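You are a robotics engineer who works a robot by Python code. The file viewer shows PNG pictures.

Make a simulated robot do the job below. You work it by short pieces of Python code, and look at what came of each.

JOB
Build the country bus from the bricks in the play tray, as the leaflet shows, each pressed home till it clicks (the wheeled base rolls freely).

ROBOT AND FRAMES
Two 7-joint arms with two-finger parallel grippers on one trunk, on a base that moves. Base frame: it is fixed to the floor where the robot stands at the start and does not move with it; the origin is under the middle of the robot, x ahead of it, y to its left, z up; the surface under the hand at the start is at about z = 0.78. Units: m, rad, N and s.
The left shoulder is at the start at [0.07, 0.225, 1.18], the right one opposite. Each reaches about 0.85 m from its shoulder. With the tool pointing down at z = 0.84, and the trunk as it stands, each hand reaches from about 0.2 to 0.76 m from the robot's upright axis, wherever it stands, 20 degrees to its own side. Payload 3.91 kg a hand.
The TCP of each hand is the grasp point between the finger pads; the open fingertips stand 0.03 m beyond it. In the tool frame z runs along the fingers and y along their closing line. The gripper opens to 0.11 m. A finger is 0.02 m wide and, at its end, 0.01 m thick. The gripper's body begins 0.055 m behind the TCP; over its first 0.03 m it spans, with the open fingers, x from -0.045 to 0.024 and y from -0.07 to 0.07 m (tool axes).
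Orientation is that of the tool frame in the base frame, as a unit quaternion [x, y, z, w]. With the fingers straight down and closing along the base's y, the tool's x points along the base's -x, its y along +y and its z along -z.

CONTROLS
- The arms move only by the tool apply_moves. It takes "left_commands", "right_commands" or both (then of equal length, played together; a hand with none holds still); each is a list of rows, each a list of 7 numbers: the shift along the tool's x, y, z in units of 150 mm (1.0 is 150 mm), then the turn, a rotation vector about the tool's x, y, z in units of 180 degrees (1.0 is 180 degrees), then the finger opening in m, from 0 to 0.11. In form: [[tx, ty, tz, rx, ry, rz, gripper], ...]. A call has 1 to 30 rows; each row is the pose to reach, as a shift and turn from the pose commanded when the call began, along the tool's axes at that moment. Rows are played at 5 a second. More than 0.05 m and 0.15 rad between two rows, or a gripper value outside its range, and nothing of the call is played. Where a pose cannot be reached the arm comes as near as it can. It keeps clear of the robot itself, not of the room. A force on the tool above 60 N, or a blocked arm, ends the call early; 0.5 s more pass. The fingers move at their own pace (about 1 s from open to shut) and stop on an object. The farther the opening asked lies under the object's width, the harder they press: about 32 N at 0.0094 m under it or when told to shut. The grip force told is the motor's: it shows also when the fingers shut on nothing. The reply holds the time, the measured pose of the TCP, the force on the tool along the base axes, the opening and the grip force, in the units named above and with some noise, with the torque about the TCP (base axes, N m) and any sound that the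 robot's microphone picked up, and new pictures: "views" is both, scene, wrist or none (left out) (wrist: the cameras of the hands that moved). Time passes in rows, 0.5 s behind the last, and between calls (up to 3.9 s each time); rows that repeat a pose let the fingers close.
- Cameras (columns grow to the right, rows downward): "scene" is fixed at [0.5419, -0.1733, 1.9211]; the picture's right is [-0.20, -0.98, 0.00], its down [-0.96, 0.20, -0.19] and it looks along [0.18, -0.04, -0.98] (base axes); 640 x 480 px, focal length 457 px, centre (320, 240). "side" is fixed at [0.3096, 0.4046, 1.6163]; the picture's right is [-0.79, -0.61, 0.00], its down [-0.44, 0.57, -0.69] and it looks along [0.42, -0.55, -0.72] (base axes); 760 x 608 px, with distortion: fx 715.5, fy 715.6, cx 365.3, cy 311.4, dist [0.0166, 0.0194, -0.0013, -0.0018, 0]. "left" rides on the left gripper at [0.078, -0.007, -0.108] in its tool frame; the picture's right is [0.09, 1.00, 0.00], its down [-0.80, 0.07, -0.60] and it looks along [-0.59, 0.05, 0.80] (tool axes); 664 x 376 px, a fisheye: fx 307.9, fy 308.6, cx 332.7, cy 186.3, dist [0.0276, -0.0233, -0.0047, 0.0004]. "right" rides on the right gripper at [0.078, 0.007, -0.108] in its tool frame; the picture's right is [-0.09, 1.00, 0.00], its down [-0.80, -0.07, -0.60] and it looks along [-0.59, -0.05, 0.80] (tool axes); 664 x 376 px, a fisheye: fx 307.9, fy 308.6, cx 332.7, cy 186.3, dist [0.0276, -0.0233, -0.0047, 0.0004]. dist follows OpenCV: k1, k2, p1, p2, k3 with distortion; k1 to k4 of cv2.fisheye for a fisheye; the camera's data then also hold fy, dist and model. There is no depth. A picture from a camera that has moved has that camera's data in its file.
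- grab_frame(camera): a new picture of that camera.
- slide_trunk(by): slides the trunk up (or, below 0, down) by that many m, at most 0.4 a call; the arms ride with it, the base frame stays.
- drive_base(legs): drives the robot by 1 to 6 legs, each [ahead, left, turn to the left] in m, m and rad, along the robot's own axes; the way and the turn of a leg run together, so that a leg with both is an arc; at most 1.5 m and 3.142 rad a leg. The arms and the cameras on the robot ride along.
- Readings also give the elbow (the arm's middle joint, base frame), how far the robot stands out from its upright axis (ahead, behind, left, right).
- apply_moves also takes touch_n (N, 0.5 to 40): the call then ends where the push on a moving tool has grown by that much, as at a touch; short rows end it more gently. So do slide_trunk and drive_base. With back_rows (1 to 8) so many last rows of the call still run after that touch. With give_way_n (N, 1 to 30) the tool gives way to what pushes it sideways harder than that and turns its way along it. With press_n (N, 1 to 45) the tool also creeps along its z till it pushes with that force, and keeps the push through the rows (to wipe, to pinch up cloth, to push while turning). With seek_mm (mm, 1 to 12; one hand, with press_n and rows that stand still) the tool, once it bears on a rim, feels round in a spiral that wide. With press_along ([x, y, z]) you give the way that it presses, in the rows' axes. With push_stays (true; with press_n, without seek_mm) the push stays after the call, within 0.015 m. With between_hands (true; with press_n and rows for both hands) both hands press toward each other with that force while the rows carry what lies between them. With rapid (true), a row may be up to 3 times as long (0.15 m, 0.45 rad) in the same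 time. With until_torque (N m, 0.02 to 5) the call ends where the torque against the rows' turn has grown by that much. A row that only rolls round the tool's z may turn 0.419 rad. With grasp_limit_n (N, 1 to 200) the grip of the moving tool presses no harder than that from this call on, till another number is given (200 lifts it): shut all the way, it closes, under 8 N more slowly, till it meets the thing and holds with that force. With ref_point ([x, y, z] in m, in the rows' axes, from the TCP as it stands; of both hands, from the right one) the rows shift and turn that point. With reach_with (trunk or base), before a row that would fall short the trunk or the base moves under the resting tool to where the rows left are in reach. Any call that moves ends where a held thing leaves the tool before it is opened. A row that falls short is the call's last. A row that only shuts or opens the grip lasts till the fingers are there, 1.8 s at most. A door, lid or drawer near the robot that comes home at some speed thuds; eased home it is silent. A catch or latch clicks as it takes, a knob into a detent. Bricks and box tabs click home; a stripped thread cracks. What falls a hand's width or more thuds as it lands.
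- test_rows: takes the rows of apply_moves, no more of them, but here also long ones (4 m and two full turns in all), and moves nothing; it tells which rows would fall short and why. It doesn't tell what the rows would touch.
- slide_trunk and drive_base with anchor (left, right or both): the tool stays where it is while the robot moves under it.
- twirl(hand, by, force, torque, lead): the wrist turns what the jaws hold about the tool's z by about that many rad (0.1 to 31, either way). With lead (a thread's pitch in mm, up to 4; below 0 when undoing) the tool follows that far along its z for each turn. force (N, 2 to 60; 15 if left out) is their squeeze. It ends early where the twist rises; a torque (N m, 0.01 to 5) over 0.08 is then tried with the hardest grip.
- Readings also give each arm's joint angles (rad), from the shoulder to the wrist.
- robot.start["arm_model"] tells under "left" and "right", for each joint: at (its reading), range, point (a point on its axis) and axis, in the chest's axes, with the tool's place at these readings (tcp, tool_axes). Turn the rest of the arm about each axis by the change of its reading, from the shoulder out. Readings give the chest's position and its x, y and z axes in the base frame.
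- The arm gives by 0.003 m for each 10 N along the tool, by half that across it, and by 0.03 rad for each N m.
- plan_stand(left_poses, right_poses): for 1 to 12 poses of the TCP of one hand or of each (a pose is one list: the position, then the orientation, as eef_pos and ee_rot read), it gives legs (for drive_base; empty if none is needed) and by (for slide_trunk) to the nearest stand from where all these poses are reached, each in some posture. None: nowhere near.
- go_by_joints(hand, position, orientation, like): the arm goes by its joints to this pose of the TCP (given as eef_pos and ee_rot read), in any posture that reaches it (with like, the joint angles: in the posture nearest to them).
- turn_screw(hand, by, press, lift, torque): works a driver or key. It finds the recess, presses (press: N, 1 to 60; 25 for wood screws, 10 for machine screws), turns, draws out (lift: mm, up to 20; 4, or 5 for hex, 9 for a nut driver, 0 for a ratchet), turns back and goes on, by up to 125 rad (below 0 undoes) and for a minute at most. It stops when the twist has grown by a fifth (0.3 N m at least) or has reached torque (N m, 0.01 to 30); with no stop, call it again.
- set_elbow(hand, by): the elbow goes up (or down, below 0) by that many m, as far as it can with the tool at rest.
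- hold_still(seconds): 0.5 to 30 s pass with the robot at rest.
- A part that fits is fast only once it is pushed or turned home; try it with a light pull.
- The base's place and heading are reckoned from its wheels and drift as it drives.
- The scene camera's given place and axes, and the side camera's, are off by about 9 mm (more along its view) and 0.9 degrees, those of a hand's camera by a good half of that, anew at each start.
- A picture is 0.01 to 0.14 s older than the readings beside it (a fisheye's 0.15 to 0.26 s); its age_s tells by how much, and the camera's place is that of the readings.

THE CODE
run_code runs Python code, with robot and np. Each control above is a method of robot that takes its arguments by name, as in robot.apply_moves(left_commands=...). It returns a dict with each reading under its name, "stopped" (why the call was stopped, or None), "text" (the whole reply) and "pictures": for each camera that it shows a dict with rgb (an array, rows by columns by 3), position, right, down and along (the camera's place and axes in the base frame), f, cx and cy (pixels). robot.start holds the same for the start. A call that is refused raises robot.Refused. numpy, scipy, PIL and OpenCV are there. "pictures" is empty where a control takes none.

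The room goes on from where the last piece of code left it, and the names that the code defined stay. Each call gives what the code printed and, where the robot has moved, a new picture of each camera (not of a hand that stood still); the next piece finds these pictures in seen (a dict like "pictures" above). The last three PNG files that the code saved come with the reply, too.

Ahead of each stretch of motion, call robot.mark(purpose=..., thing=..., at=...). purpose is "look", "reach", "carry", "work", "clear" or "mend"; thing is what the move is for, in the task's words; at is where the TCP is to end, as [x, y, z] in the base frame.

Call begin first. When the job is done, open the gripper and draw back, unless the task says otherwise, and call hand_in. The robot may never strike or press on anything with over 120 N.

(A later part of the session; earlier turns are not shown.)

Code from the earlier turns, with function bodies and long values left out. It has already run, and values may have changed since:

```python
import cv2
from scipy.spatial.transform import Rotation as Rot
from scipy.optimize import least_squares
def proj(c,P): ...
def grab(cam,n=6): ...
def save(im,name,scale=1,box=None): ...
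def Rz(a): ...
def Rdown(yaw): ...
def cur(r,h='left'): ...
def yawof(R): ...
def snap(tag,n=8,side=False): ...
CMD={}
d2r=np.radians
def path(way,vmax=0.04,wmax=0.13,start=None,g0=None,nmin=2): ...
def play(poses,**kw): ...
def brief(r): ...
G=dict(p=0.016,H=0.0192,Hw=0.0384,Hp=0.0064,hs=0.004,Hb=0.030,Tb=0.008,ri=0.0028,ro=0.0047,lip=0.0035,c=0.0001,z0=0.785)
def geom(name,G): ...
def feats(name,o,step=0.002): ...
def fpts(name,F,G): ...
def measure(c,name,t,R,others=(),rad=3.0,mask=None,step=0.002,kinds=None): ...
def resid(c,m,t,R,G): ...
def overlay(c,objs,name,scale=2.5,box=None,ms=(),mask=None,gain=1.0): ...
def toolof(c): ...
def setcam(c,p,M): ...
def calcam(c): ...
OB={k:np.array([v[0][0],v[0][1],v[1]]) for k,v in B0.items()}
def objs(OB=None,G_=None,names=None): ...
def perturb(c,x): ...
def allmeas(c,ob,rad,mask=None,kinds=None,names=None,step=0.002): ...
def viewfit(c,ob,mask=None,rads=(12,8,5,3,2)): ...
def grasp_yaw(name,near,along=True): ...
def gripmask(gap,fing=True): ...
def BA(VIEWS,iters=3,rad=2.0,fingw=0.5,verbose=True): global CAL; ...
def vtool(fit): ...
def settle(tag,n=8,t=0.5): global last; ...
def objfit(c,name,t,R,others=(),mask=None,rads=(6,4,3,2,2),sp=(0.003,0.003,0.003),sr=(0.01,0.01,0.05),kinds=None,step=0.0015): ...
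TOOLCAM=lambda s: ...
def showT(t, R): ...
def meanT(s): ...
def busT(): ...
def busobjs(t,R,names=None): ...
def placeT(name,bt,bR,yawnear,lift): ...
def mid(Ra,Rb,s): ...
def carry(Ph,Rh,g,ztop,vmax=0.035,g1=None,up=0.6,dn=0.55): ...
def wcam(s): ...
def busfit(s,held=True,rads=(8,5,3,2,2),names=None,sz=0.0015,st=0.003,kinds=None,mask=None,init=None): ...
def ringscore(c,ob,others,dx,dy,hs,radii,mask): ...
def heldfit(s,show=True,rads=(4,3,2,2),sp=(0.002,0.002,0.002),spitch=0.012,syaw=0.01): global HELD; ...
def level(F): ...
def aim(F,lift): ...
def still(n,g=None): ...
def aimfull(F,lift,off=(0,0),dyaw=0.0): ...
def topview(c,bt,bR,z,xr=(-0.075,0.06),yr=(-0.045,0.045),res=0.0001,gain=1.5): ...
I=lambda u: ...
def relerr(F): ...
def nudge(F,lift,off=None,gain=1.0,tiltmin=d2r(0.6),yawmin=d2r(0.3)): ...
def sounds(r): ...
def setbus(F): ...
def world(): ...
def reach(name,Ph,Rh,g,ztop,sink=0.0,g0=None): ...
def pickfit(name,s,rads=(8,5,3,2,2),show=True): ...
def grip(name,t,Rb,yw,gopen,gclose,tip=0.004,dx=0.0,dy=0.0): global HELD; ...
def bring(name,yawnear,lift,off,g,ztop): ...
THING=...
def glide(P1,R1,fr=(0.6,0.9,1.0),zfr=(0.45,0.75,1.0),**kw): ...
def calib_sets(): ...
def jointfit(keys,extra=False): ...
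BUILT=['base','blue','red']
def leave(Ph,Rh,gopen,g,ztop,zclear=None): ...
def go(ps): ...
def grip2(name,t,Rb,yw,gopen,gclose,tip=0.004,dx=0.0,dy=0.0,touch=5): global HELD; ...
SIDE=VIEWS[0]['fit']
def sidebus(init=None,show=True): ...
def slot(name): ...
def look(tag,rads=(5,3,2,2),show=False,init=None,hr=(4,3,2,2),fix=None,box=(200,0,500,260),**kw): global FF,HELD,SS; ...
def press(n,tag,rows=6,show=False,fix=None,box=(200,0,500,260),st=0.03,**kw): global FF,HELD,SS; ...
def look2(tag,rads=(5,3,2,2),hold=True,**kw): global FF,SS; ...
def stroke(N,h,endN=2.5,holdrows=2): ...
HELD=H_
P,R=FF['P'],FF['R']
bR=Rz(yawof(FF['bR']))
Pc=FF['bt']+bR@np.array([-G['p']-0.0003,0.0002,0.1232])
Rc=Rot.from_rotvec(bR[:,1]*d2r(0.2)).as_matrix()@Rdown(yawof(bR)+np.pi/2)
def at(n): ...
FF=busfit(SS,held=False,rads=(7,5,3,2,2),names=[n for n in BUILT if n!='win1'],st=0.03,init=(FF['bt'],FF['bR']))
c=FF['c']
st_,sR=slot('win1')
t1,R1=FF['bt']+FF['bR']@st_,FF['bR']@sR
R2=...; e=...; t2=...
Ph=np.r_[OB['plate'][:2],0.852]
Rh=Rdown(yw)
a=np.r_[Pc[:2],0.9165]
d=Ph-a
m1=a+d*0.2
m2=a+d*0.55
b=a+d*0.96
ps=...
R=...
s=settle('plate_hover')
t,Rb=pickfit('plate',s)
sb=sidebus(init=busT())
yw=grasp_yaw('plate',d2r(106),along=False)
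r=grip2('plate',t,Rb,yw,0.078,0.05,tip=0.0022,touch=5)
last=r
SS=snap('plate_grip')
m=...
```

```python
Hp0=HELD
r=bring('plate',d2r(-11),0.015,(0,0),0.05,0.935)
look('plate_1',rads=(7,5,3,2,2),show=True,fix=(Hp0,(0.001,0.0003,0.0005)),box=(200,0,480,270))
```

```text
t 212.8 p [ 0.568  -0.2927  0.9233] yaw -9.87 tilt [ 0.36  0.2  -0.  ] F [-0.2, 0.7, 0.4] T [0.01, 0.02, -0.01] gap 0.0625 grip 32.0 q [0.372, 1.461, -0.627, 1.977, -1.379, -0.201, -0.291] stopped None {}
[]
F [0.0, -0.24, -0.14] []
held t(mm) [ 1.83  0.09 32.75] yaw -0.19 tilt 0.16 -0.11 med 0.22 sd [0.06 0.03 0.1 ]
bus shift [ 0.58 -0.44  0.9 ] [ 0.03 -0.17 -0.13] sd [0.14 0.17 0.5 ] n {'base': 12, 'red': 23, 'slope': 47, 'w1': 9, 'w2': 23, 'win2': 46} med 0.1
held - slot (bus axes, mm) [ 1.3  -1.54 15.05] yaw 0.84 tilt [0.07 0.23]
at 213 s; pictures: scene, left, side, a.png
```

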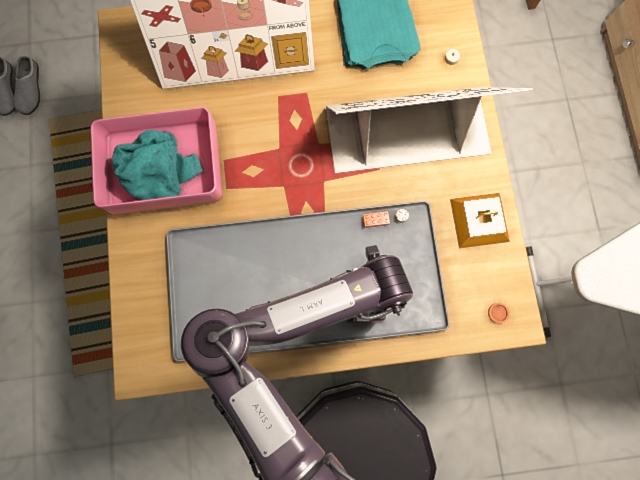

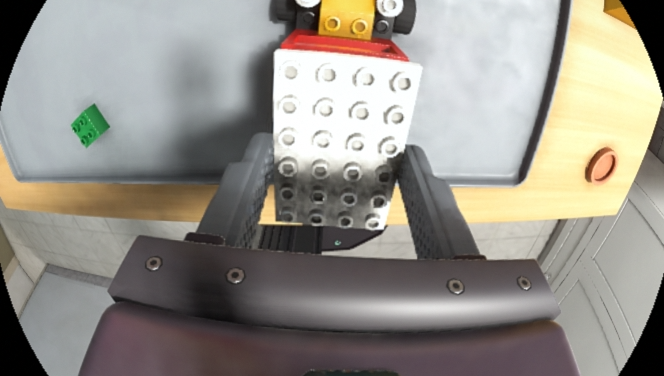

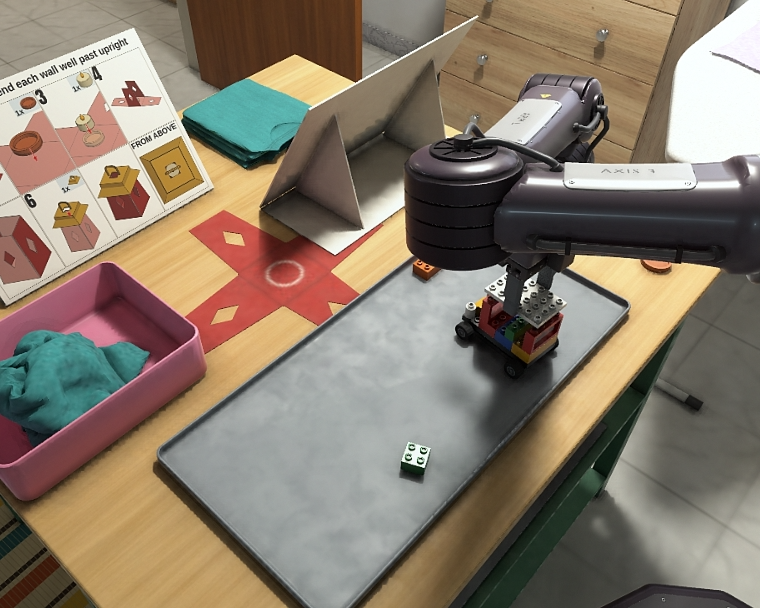

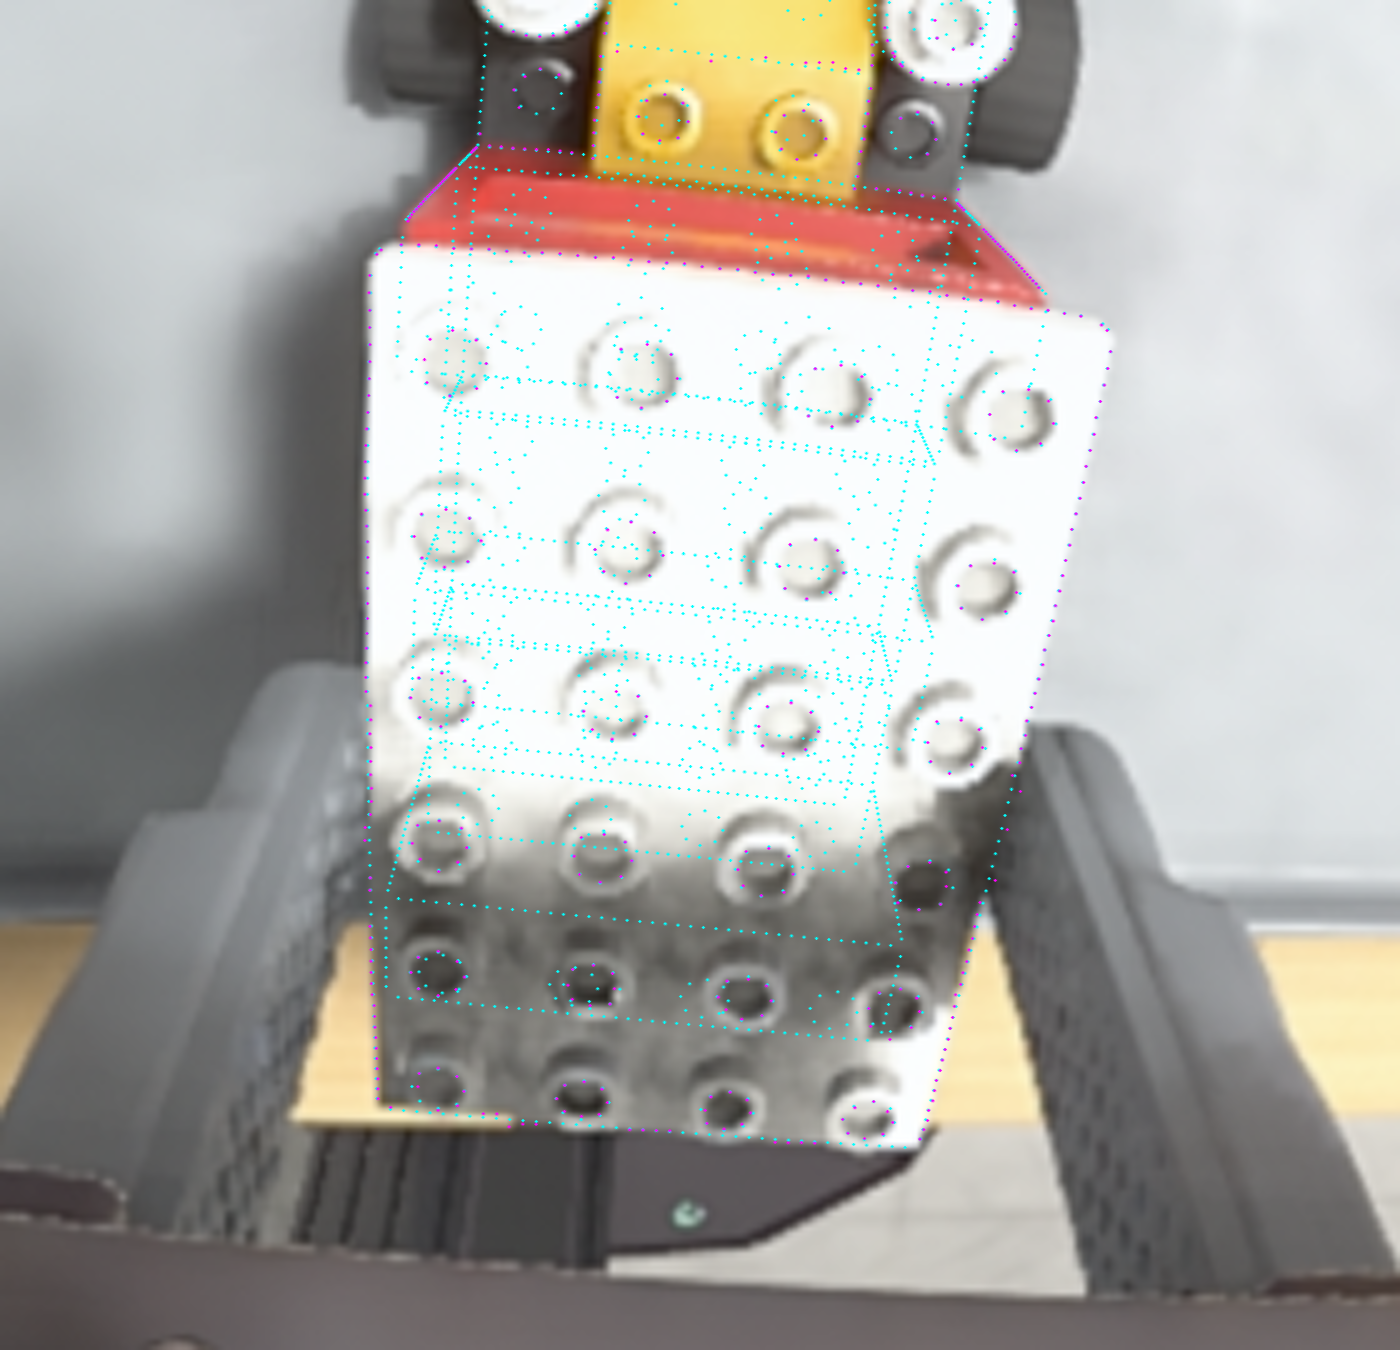

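```python
def nudge1(F,lift,off=(0,0),yawmin=d2r(0.12),tiltmin=d2r(0.45),yg=1.0):
    rel,e,tl=relerr(F); bR=Rz(yawof(F['bR']))
    d=bR@np.r_[np.array(off)-rel[:2],lift-rel[2]]
    rv=np.array([0,0,-e*yg if abs(e)>yawmin else 0])+(tl*0.8 if np.linalg.norm(tl)>tiltmin else 0)
    CMD['left']=(F['P'],F['R']); R=Rot.from_rotvec(rv).as_matrix()@F['R']
    return F['P']+F['R']@HELD[1]+d-R@HELD[1],R
def sidecheck(F,n=10,box=(450,255,590,385)):
    """held brick against the bus, as the side camera sees them"""
    c,_=grab('side',n); c={**SIDE,'rgb':c['rgb']}; name=HELD[0]
    # the fingers hide part of it
    M=np.zeros(c['rgb'].shape[:2],np.uint8); P,R=F['P'],F['R']; gap=SS['gap']
    for s_ in(-1,1):
        pts=[P+R@np.array([x,s_*(gap/2+y),z]) for x in(-0.0115,0.0115) for z,th in((0.031,0.011),(0.004,0.013),(-0.06,0.024)) for y in(-0.001,th)]
        cv2.fillConvexPoly(M,cv2.convexHull(proj(c,pts).round().astype(np.int32)),1)
    pts=[P+R@np.array([x,y,z]) for x in(-0.048,0.027) for y in(-0.072,0.072) for z in(-0.052,-0.12)]
    cv2.fillConvexPoly(M,cv2.convexHull(proj(c,pts).round().astype(np.int32)),1); M=cv2.dilate(M,np.ones((3,3),np.uint8))>0
    t0,R0=np.r_[F['bt'][:2],G['z0']],Rz(yawof(F['bR'])); st_,sR=slot(name); rel,e,tl=relerr(F)
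    x=np.r_[0.0022,0.0014,0,rel[0],rel[1],rel[2],e]; hR=F['R']@HELD[2]; 
    def ap(x):
        t,R_=t0+[x[0],x[1],0],Rz(x[2])@R0
        return busobjs(t,R_)+[(name,t+R_@(st_+x[3:6]),Rz(x[2]+x[6]-e)@hR)]
    x0=x.copy(); sg=np.array([0.01,0.01,0.02,0.003,0.003,0.0004,0.02])
    for rad in(3,2,1.5,1.5):
        ms=allmeas(c,ap(x),rad,M,kinds=(0,2,4) if rad>2 else None)
        def f(x):
            D={n_:(t,R_) for n_,t,R_ in ap(x)}; return np.concatenate([resid(c,m,*D[m['name']],G)*m['w'] for m in ms]+[(x-x0)/sg*0.3])
        x=least_squares(f,x,loss='cauchy',f_scale=0.5,x_scale=0.001).x
    print('side: held - slot',(x[3:6]*1000).round(2),'yaw',np.degrees(x[6]).round(2),'bus yaw',np.degrees(yawof(R0)+x[2]).round(2),{m['name']:len(m['w']) for m in ms})
    overlay(c,[o for o in ap(x) if o[0] in(name,'win1','win2','plate')],'b.png',9,box,ms=ms,gain=1.2)
    return x
glide(*nudge1(FF,0.0075))
look2('plate_2'); print(np.degrees(yawof(FF['bR'])),np.degrees(yawof(FF['R'])))
x=sidecheck(FF)
```

```text
F [-0.12, 0.2, 0.53] []
bus shift [-0.7   0.33  0.3 ] [ 0.05 -0.11 -0.03] sd [0.13 0.17 0.5 ] n {'base': 13, 'red': 23, 'slope': 49, 'w2': 18, 'win2': 48} med 0.09
held - slot (bus axes, mm) [-0.19 -0.24  7.11] yaw 0.03 tilt [0.33 0.2 ]
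-10.867834907745186 -10.649194403116812
side: held - slot [-2.71  3.9  13.04] yaw 0.29 bus yaw -10.77 {'blue': 27, 'red': 41, 'yellow': 67, 'slope': 11, 'w1': 47, 'g14': 44, 'win1': 91, 'win2': 44, 'plate': 213}
at 215 s; pictures: scene, left, side, b.png
```

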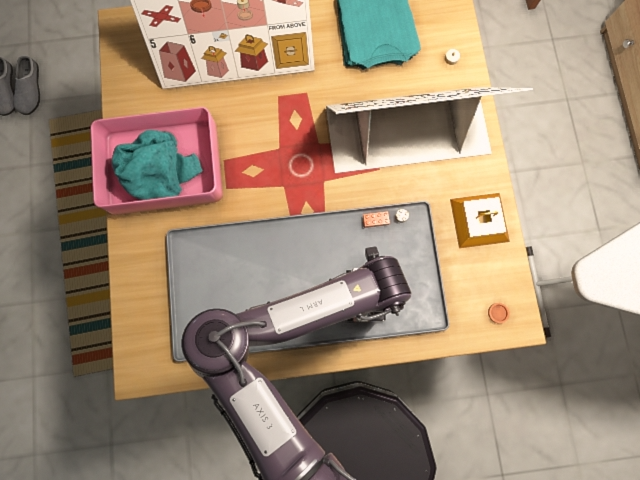

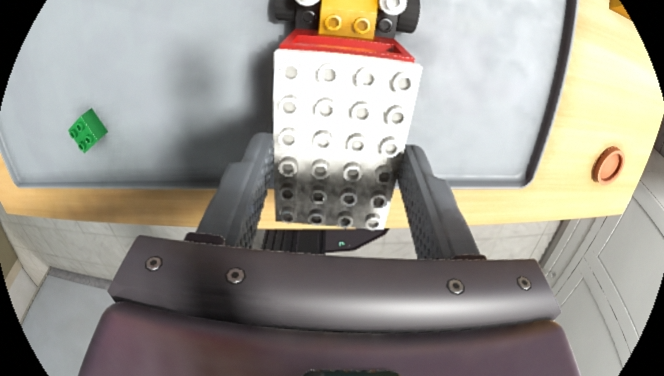

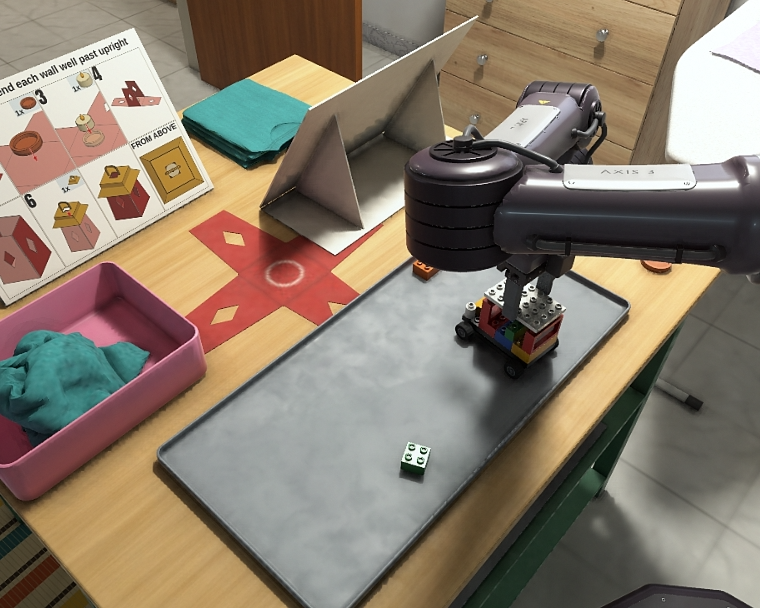

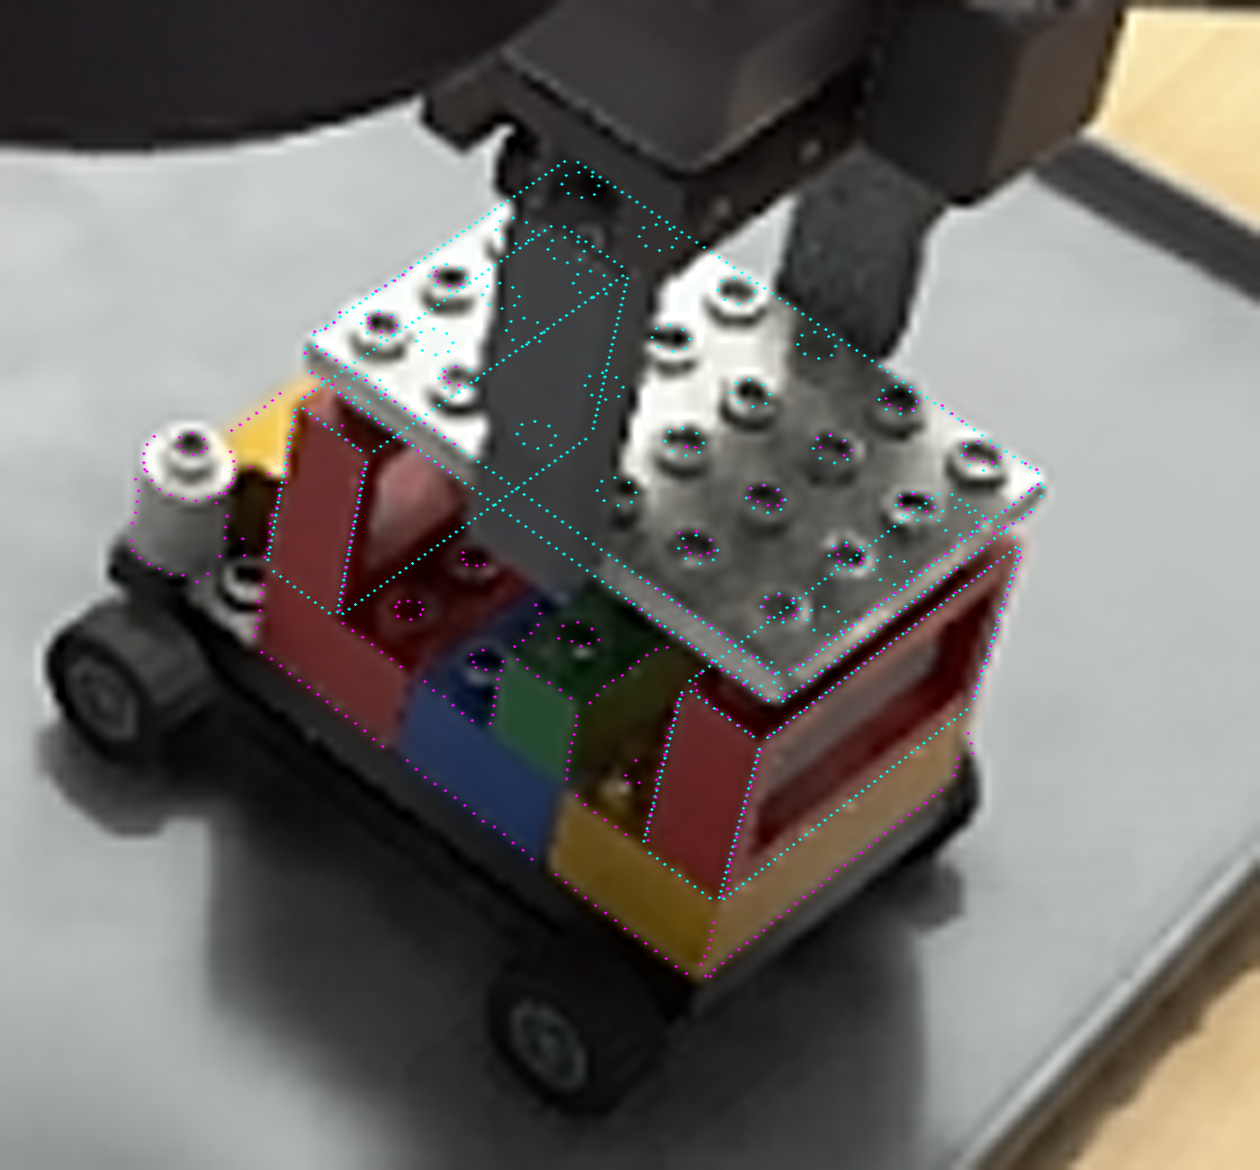

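```python
glide(*nudge1(FF,0.0022,off=(0.0,0.00005)),fr=(1,1),zfr=(0.3,1))
FIX=(HELD,(0.0005,0.0003,0.0002))
look('plate_3',init=(FF['bt'],FF['bR']),fix=FIX,hr=(3,2,2)); print(last['left_torque'],FF['P'])
c1,_=grab('side',8); save(255*(c1['rgb']/255)**(1/1.2),'b.png',9,(450,255,590,385))
```

```text
F [0.13, -0.07, 1.67] []
held t(mm) [ 1.83  0.1  32.8 ] yaw -0.16 tilt -0.04 -0.11 med 0.21 sd [0.05 0.03 0.09]
bus shift [ 0.53  0.3  -1.18] [ 0.   -0.05 -0.27] sd [0.13 0.17 0.44] n {'base': 11, 'red': 23, 'slope': 48, 'w1': 9, 'w2': 22, 'win2': 38} med 0.09
held - slot (bus axes, mm) [ 0.39 -0.07  2.47] yaw -0.0 tilt [ 0.05 -0.09]
[-0.06, -0.04, 0.01] [ 0.567  -0.2907  0.9092]
at 216 s; pictures: scene, left, side, b.png
```

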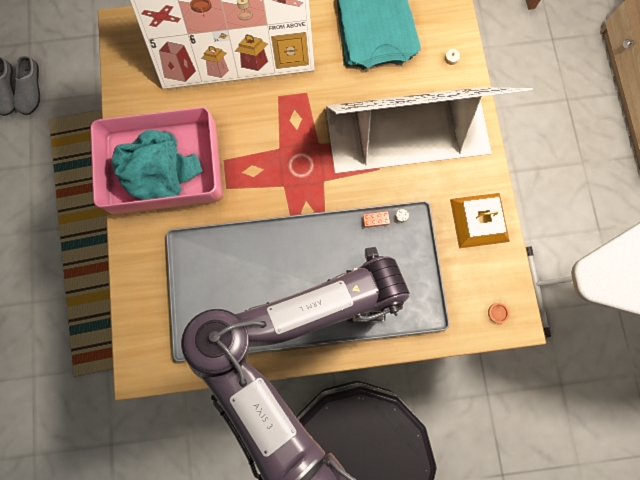

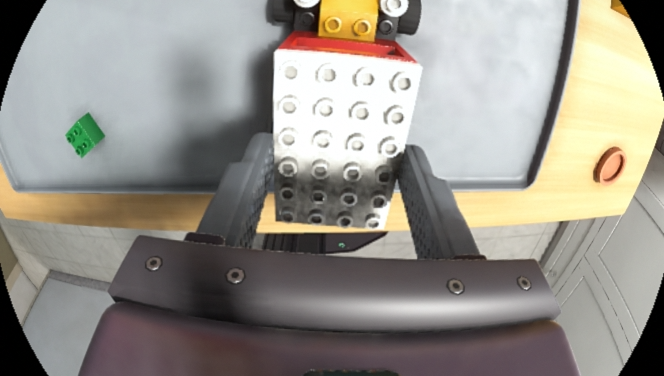

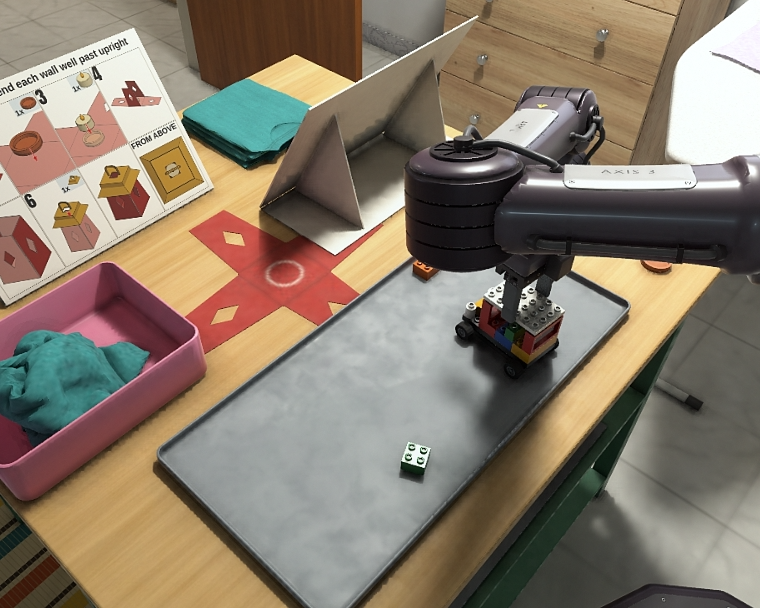

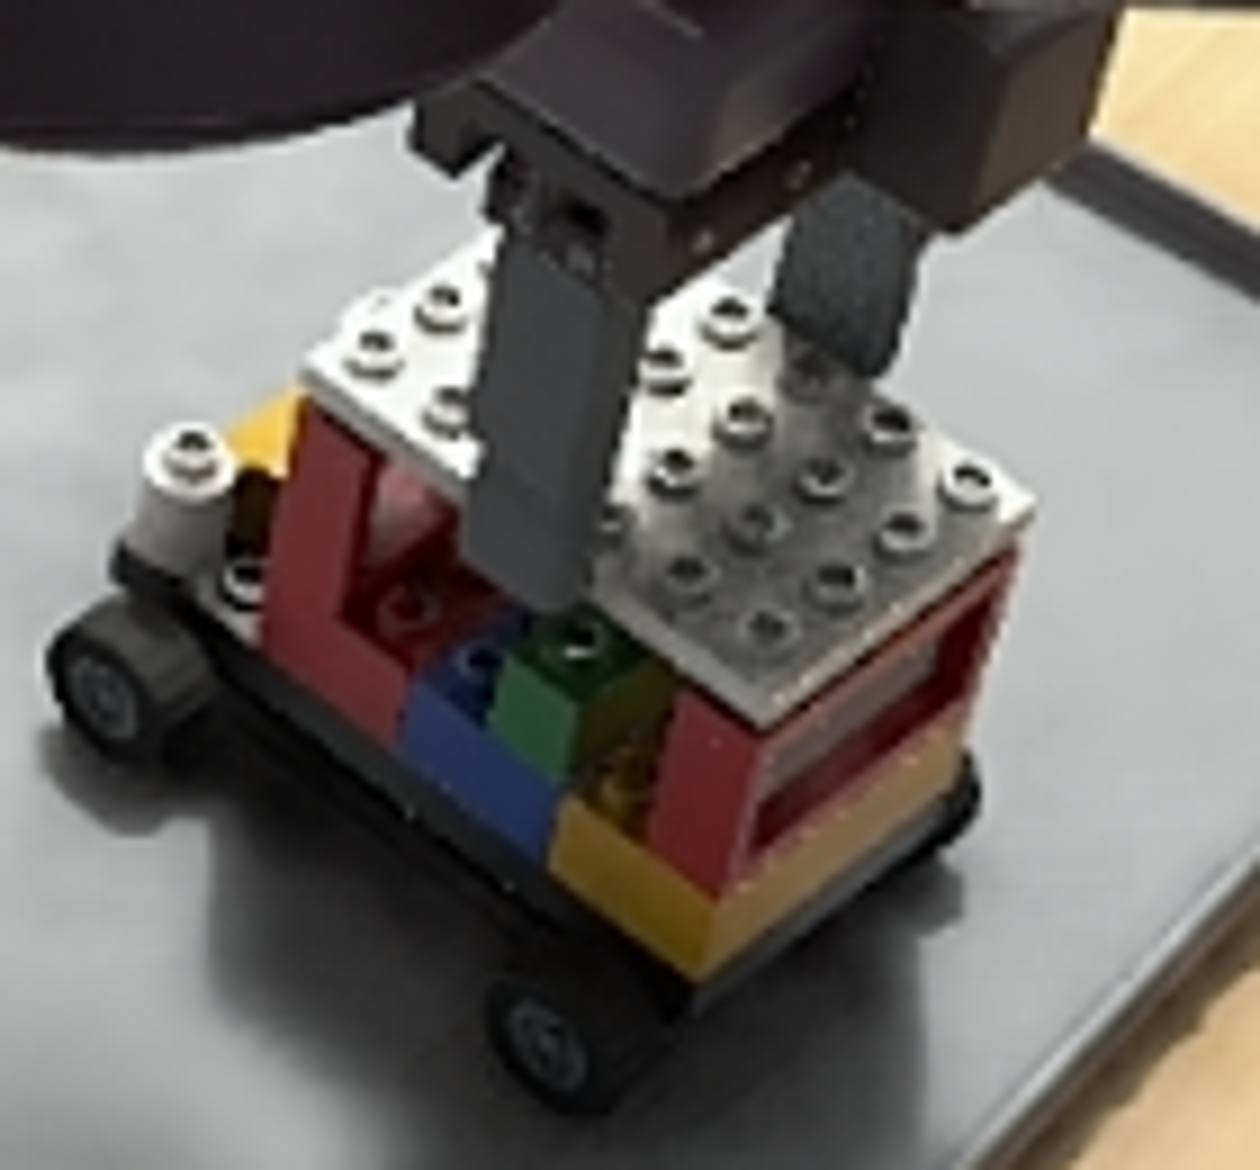

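```python
Pg=placeT('plate',FF['bt'],FF['bR'],d2r(-11),0)[0]
robot.mark(purpose="work",thing=THING['plate'],at=[float(x) for x in Pg])
p0,R0=CMD['left']
ps=[(p0+np.array([0,0.002*k,0]),R0,CMD['g']) for k in (0.3,0.6,0.85,1,1,1,1,1)]
r=play(ps,press_n=33); brief(r); print(sounds(r),r.get('left_mean force')); last=r
SS=snap('plate_4'); HELD=FIX[0]; m=heldfit(SS,spitch=0.02,sp=(0.001,0.0003,0.002))
FF=busfit(SS,rads=(5,3,2,2),init=(FF['bt'],FF['bR']),st=0.005); print(FF['P'])
c1,_=grab('side',8); save(255*(c1['rgb']/255)**(1/1.2),'b.png',9,(450,255,590,385))
```

```text
t 218.1 p [ 0.5662 -0.2908  0.9049] yaw -11.14 tilt [-0.05  0.7   0.  ] F [1.3, 1.6, 30.5] T [0.12, -0.01, -0.08] gap 0.0625 grip 32.1 q [0.34, 1.447, -0.649, 1.946, -1.321, -0.23, -0.347] stopped None {'heard': 'click'}
['heard: click'] [-0.03, 0.51, 30.71]
held t(mm) [ 1.83  0.04 31.67] yaw -0.06 tilt 0.29 -0.02 med 0.21 sd [0.05 0.03 0.1 ]
bus shift [-1.02 -0.84  0.19] [ 0.    0.08 -0.01] sd [0.16 0.22 0.43] n {'base': 11, 'red': 23, 'slope': 49, 'w1': 12, 'w2': 24, 'win2': 33} med 0.12
held - slot (bus axes, mm) [ 0.42  0.02 -0.81] yaw -0.04 tilt [-0.15 -0.09]
[ 0.5658 -0.2912  0.905 ]
at 218 s; pictures: scene, right, left, side, b.png
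```

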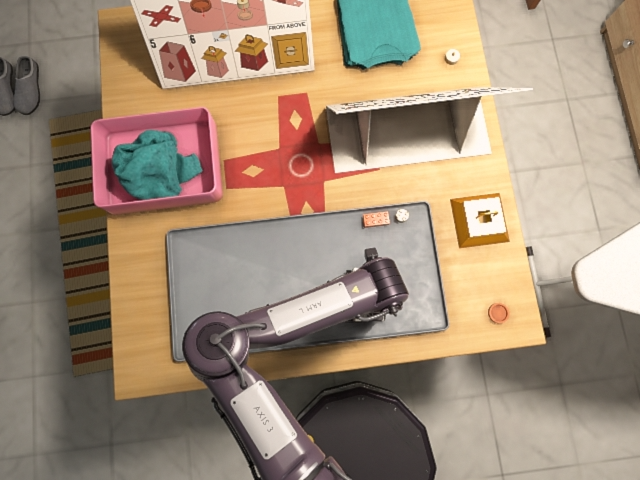

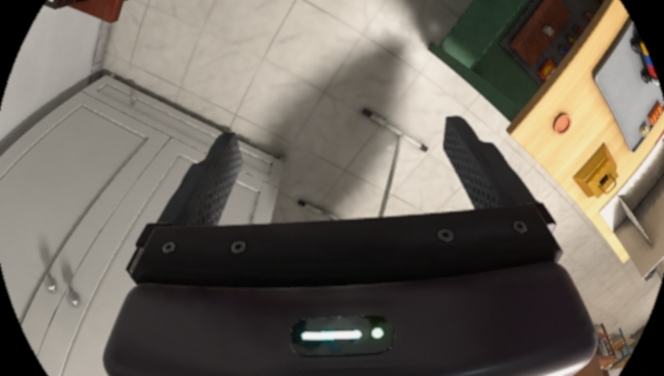

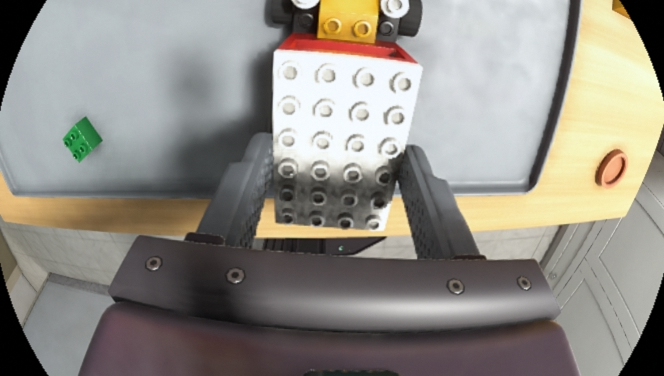

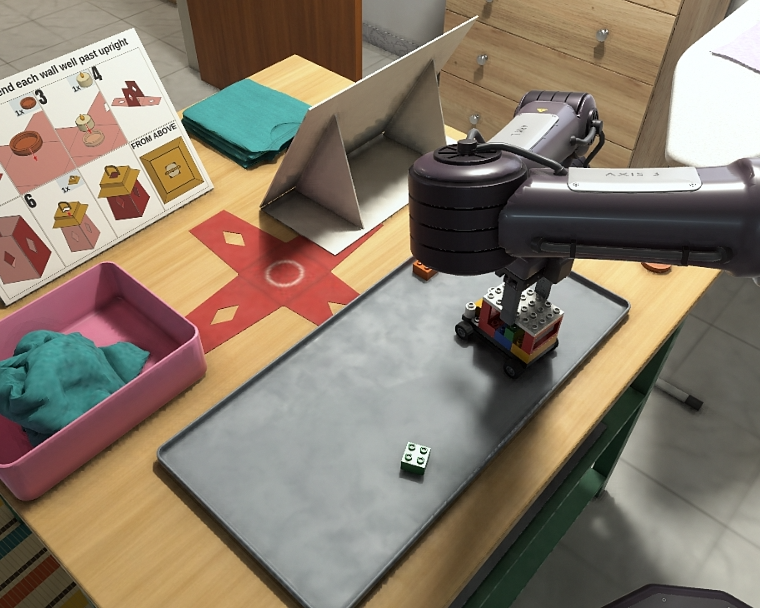

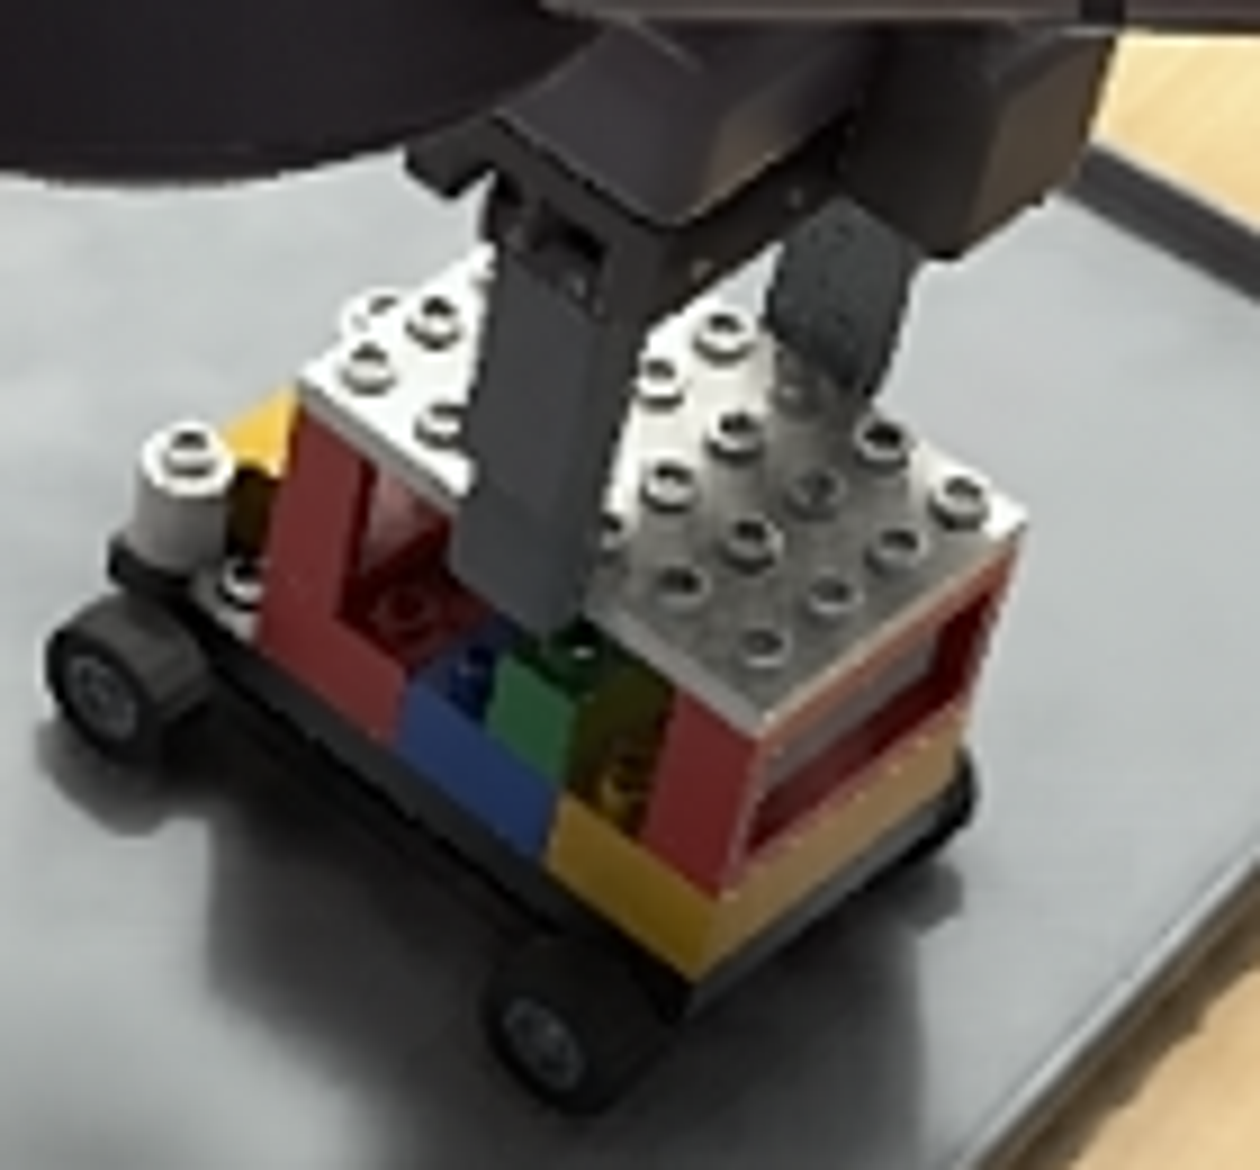

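```python
BUILT.append('plate'); setbus(FF)
y=OB['g22'][2]; yw=d2r(10)+(y-d2r(10)+np.pi/4)%(np.pi/2)-np.pi/4; print(np.degrees(yw))
Ph=np.r_[OB['g22'][:2],0.858]; Rh=Rdown(yw)
robot.mark(purpose="reach",thing=THING['g22'],at=[float(Ph[0]),float(Ph[1]),0.823])
ps=leave(Ph,Rh,0.074,0.046,0.93,zclear=0.924)
for p,R,g in ps: print(p.round(4),round(np.degrees(yawof(R)),1),round(g,4))
r=go(ps)
s=settle('g22_hover'); t,Rb=pickfit('g22',s)
sb=sidebus(init=busT())
```

```text
19.659057648557692
[ 0.5641 -0.2887  0.9037] -11.1 0.05
[ 0.5641 -0.2887  0.9037] -11.1 0.074
[ 0.5641 -0.2887  0.9238] -11.1 0.074
[ 0.565  -0.2643  0.9298] -8.2 0.0692
[ 0.5666 -0.2193  0.932 ] -2.7 0.061
[ 0.5678 -0.1829  0.9319] 2.3 0.0549
[ 0.5691 -0.1466  0.9316] 7.7 0.0491
[ 0.5703 -0.1121  0.9311] 12.4 0.046
[ 0.5715 -0.0773  0.9212] 16.3 0.046
[ 0.5725 -0.0486  0.8968] 19.1 0.046
[ 0.5729 -0.0392  0.8725] 19.6 0.046
[ 0.5729 -0.0375  0.859 ] 19.7 0.046
[ 0.5729 -0.0375  0.858 ] 19.7 0.046
t 221.5 p [ 0.576  -0.0368  0.8566] yaw 19.58 tilt [-0.11 -0.02 -0.  ] F [-0.8, 0.5, 0.3] T [-0.02, -0.02, 0.0] gap 0.0467 grip 0.0 q [0.288, 2.014, -1.497, 1.967, -0.354, 0.056, -0.204] stopped None {}
[]
g22 moved [-0.44 -1.64 -0.91] yaw -0.22 med 0.15 n 140
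side: bus at [ 0.5871 -0.2928  0.7853] -11.05
at 222 s; pictures: scene, right, left, side, a.png, b.png
```

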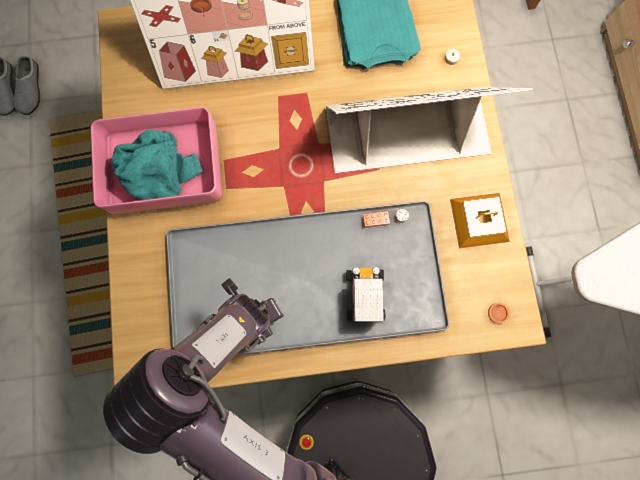

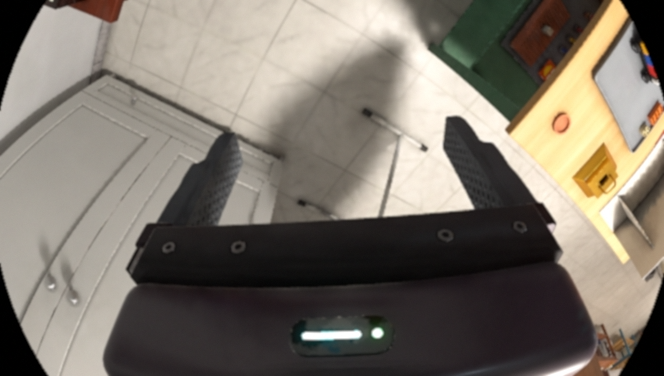

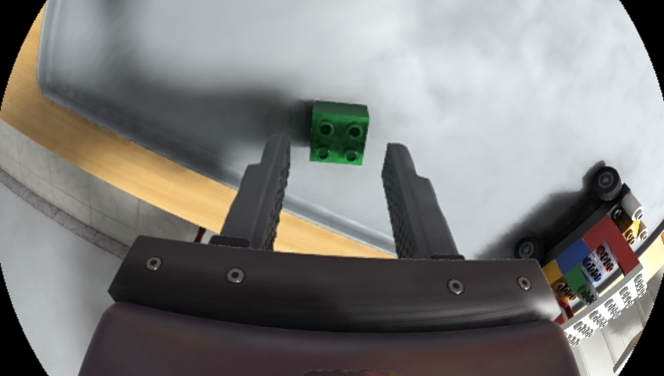

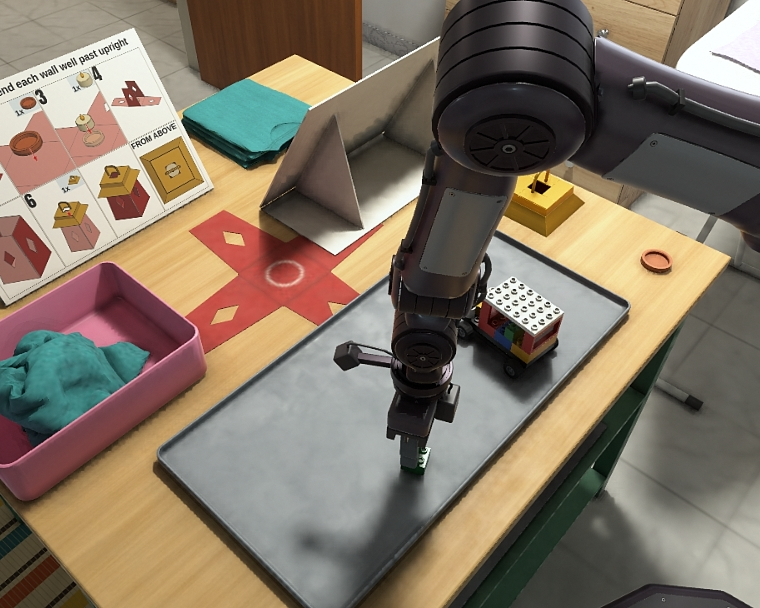

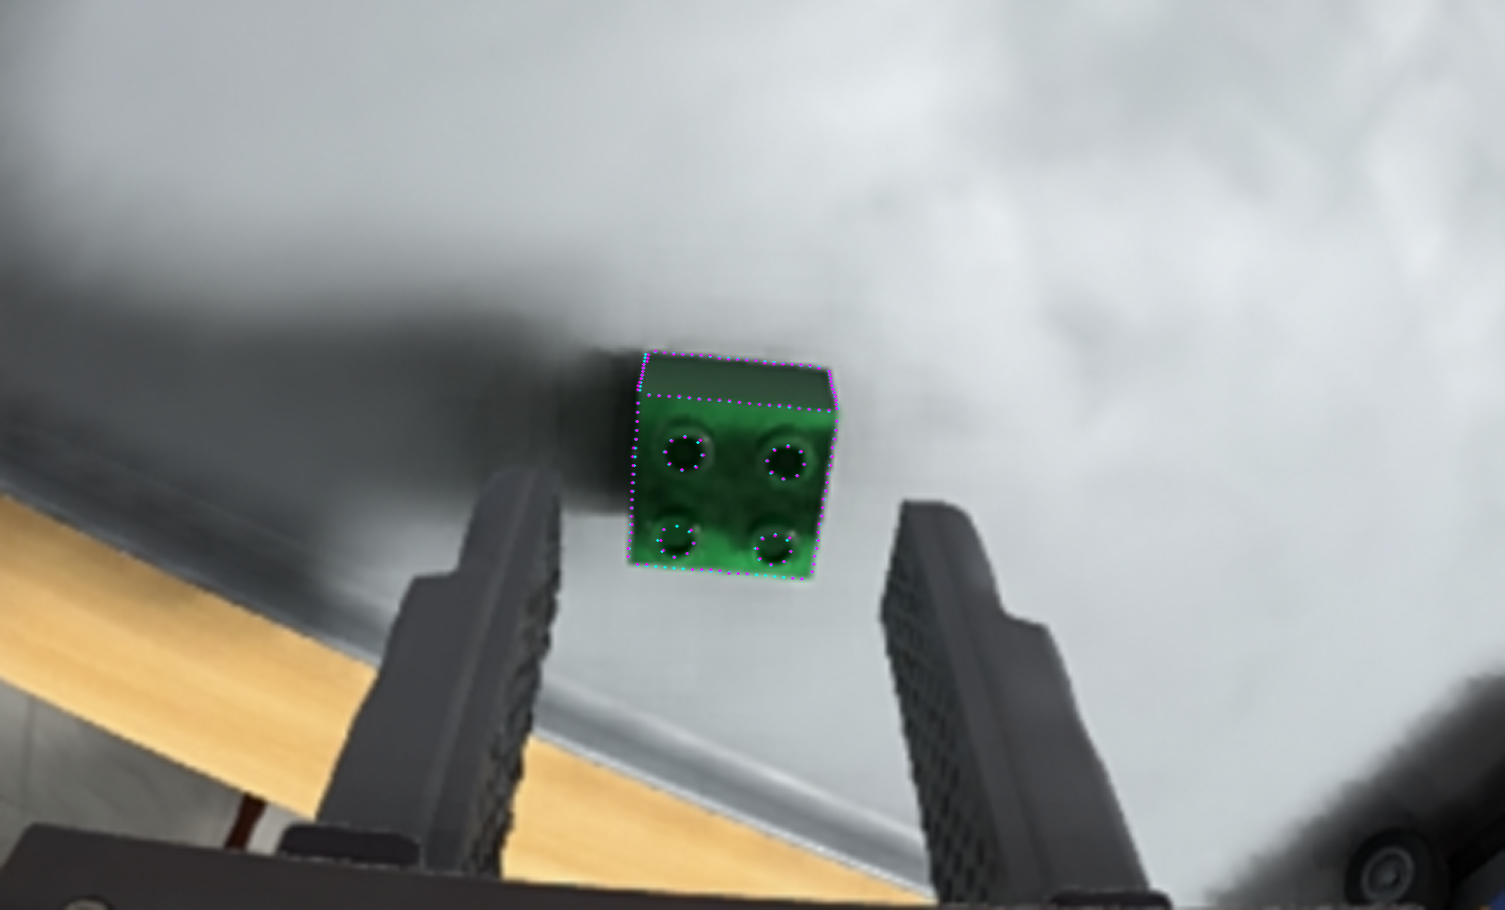

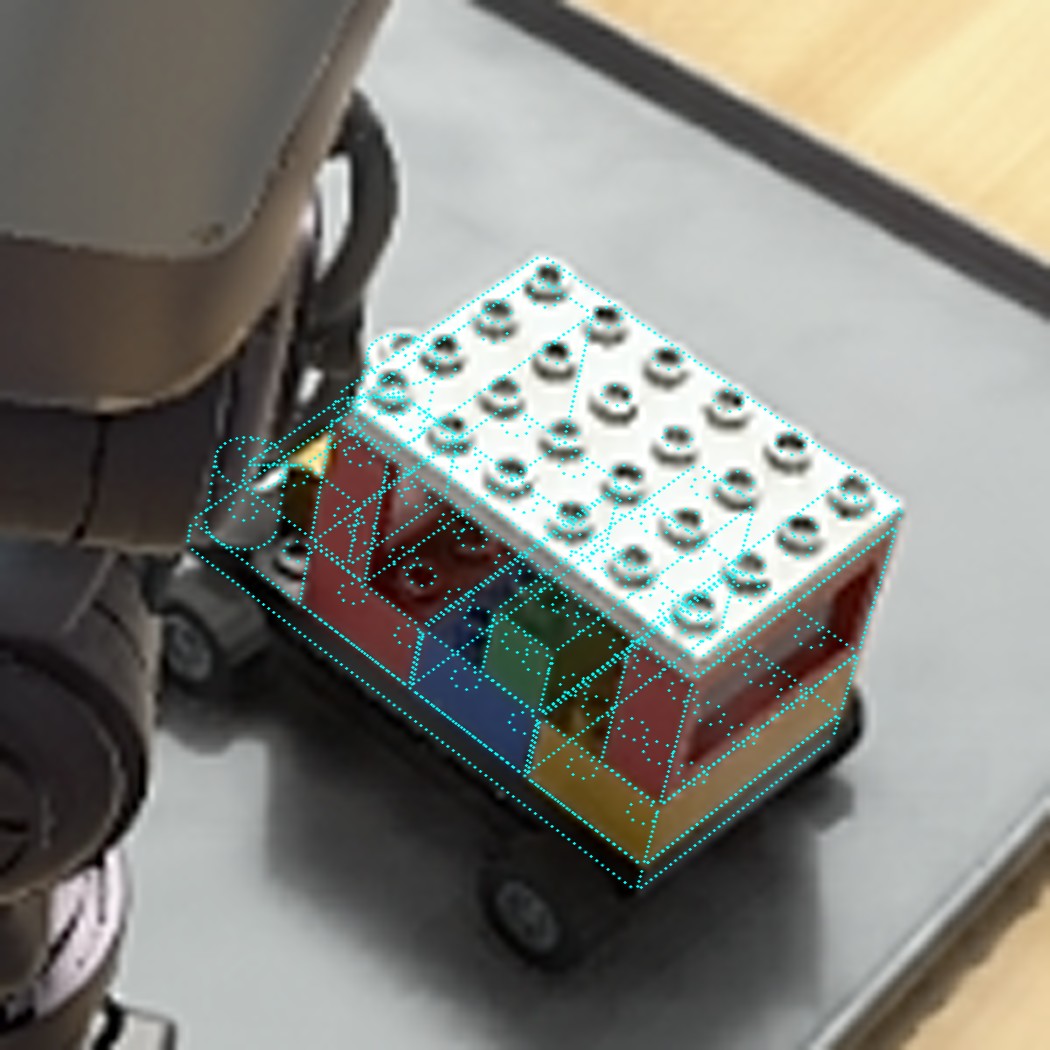

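```python
OB['base']=np.r_[sb[0][:2]+[-0.0026,-0.0014],yawof(sb[1])]
y=OB['g22'][2]; yw=d2r(19)+(y-d2r(19)+np.pi/4)%(np.pi/2)-np.pi/4
t=np.r_[t[:2],G['z0']-0.0006]
r=grip('g22',t,Rb,yw,0.046,0.018,tip=0.008)
print(HELD[1], cur(r)[0])
if r['left_finger_gap']>0.027:
    r=bring('g22',d2r(-11),0.015,(0,0),0.018,0.946)
    H0=HELD
    look('g22_1',rads=(7,5,3,2,2),show=True,fix=(H0,(0.002,0.0003,0.0005)),box=(200,0,480,270))
```

```text
t 223.8 p [ 0.5713 -0.0396  0.8224] yaw 19.58 tilt [ 0.47 -0.03  0.  ] F [0.3, 0.2, 0.1] T [0.01, 0.0, -0.01] gap 0.0307 grip 31.5 q [0.272, 1.904, -1.511, 1.902, -0.335, 0.003, -0.201] stopped None {}
[]
[0.    0.    0.038] [ 0.5713 -0.0396  0.8224]
t 226.7 p [ 0.5841 -0.2953  0.9304] yaw -10.78 tilt [-0.01 -0.11 -0.  ] F [-1.3, 0.3, 0.5] T [-0.02, 0.02, 0.02] gap 0.0307 grip 31.8 q [0.311, 1.433, -0.503, 1.918, -1.436, -0.188, -0.358] stopped None {}
[]
F [-0.35, 0.23, 0.1] []
held t(mm) [ 0.66 -0.07 37.98] yaw 179.88 tilt 0.56 -0.00 med 0.28 sd [0.18 0.07 0.25]
bus shift [ 0.25 -0.55  0.32] [-0.04 -0.03 -0.14] sd [0.1  0.14 0.17] n {'base': 14, 'red': 27, 'slope': 87, 'w1': 43, 'w2': 46, 'win2': 40, 'plate': 128} med 0.17
held - slot (bus axes, mm) [ 0.37 -0.86 12.33] yaw 0.31 tilt [ 0.44 -0.08]
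at 227 s; pictures: scene, left, side, a.png
```

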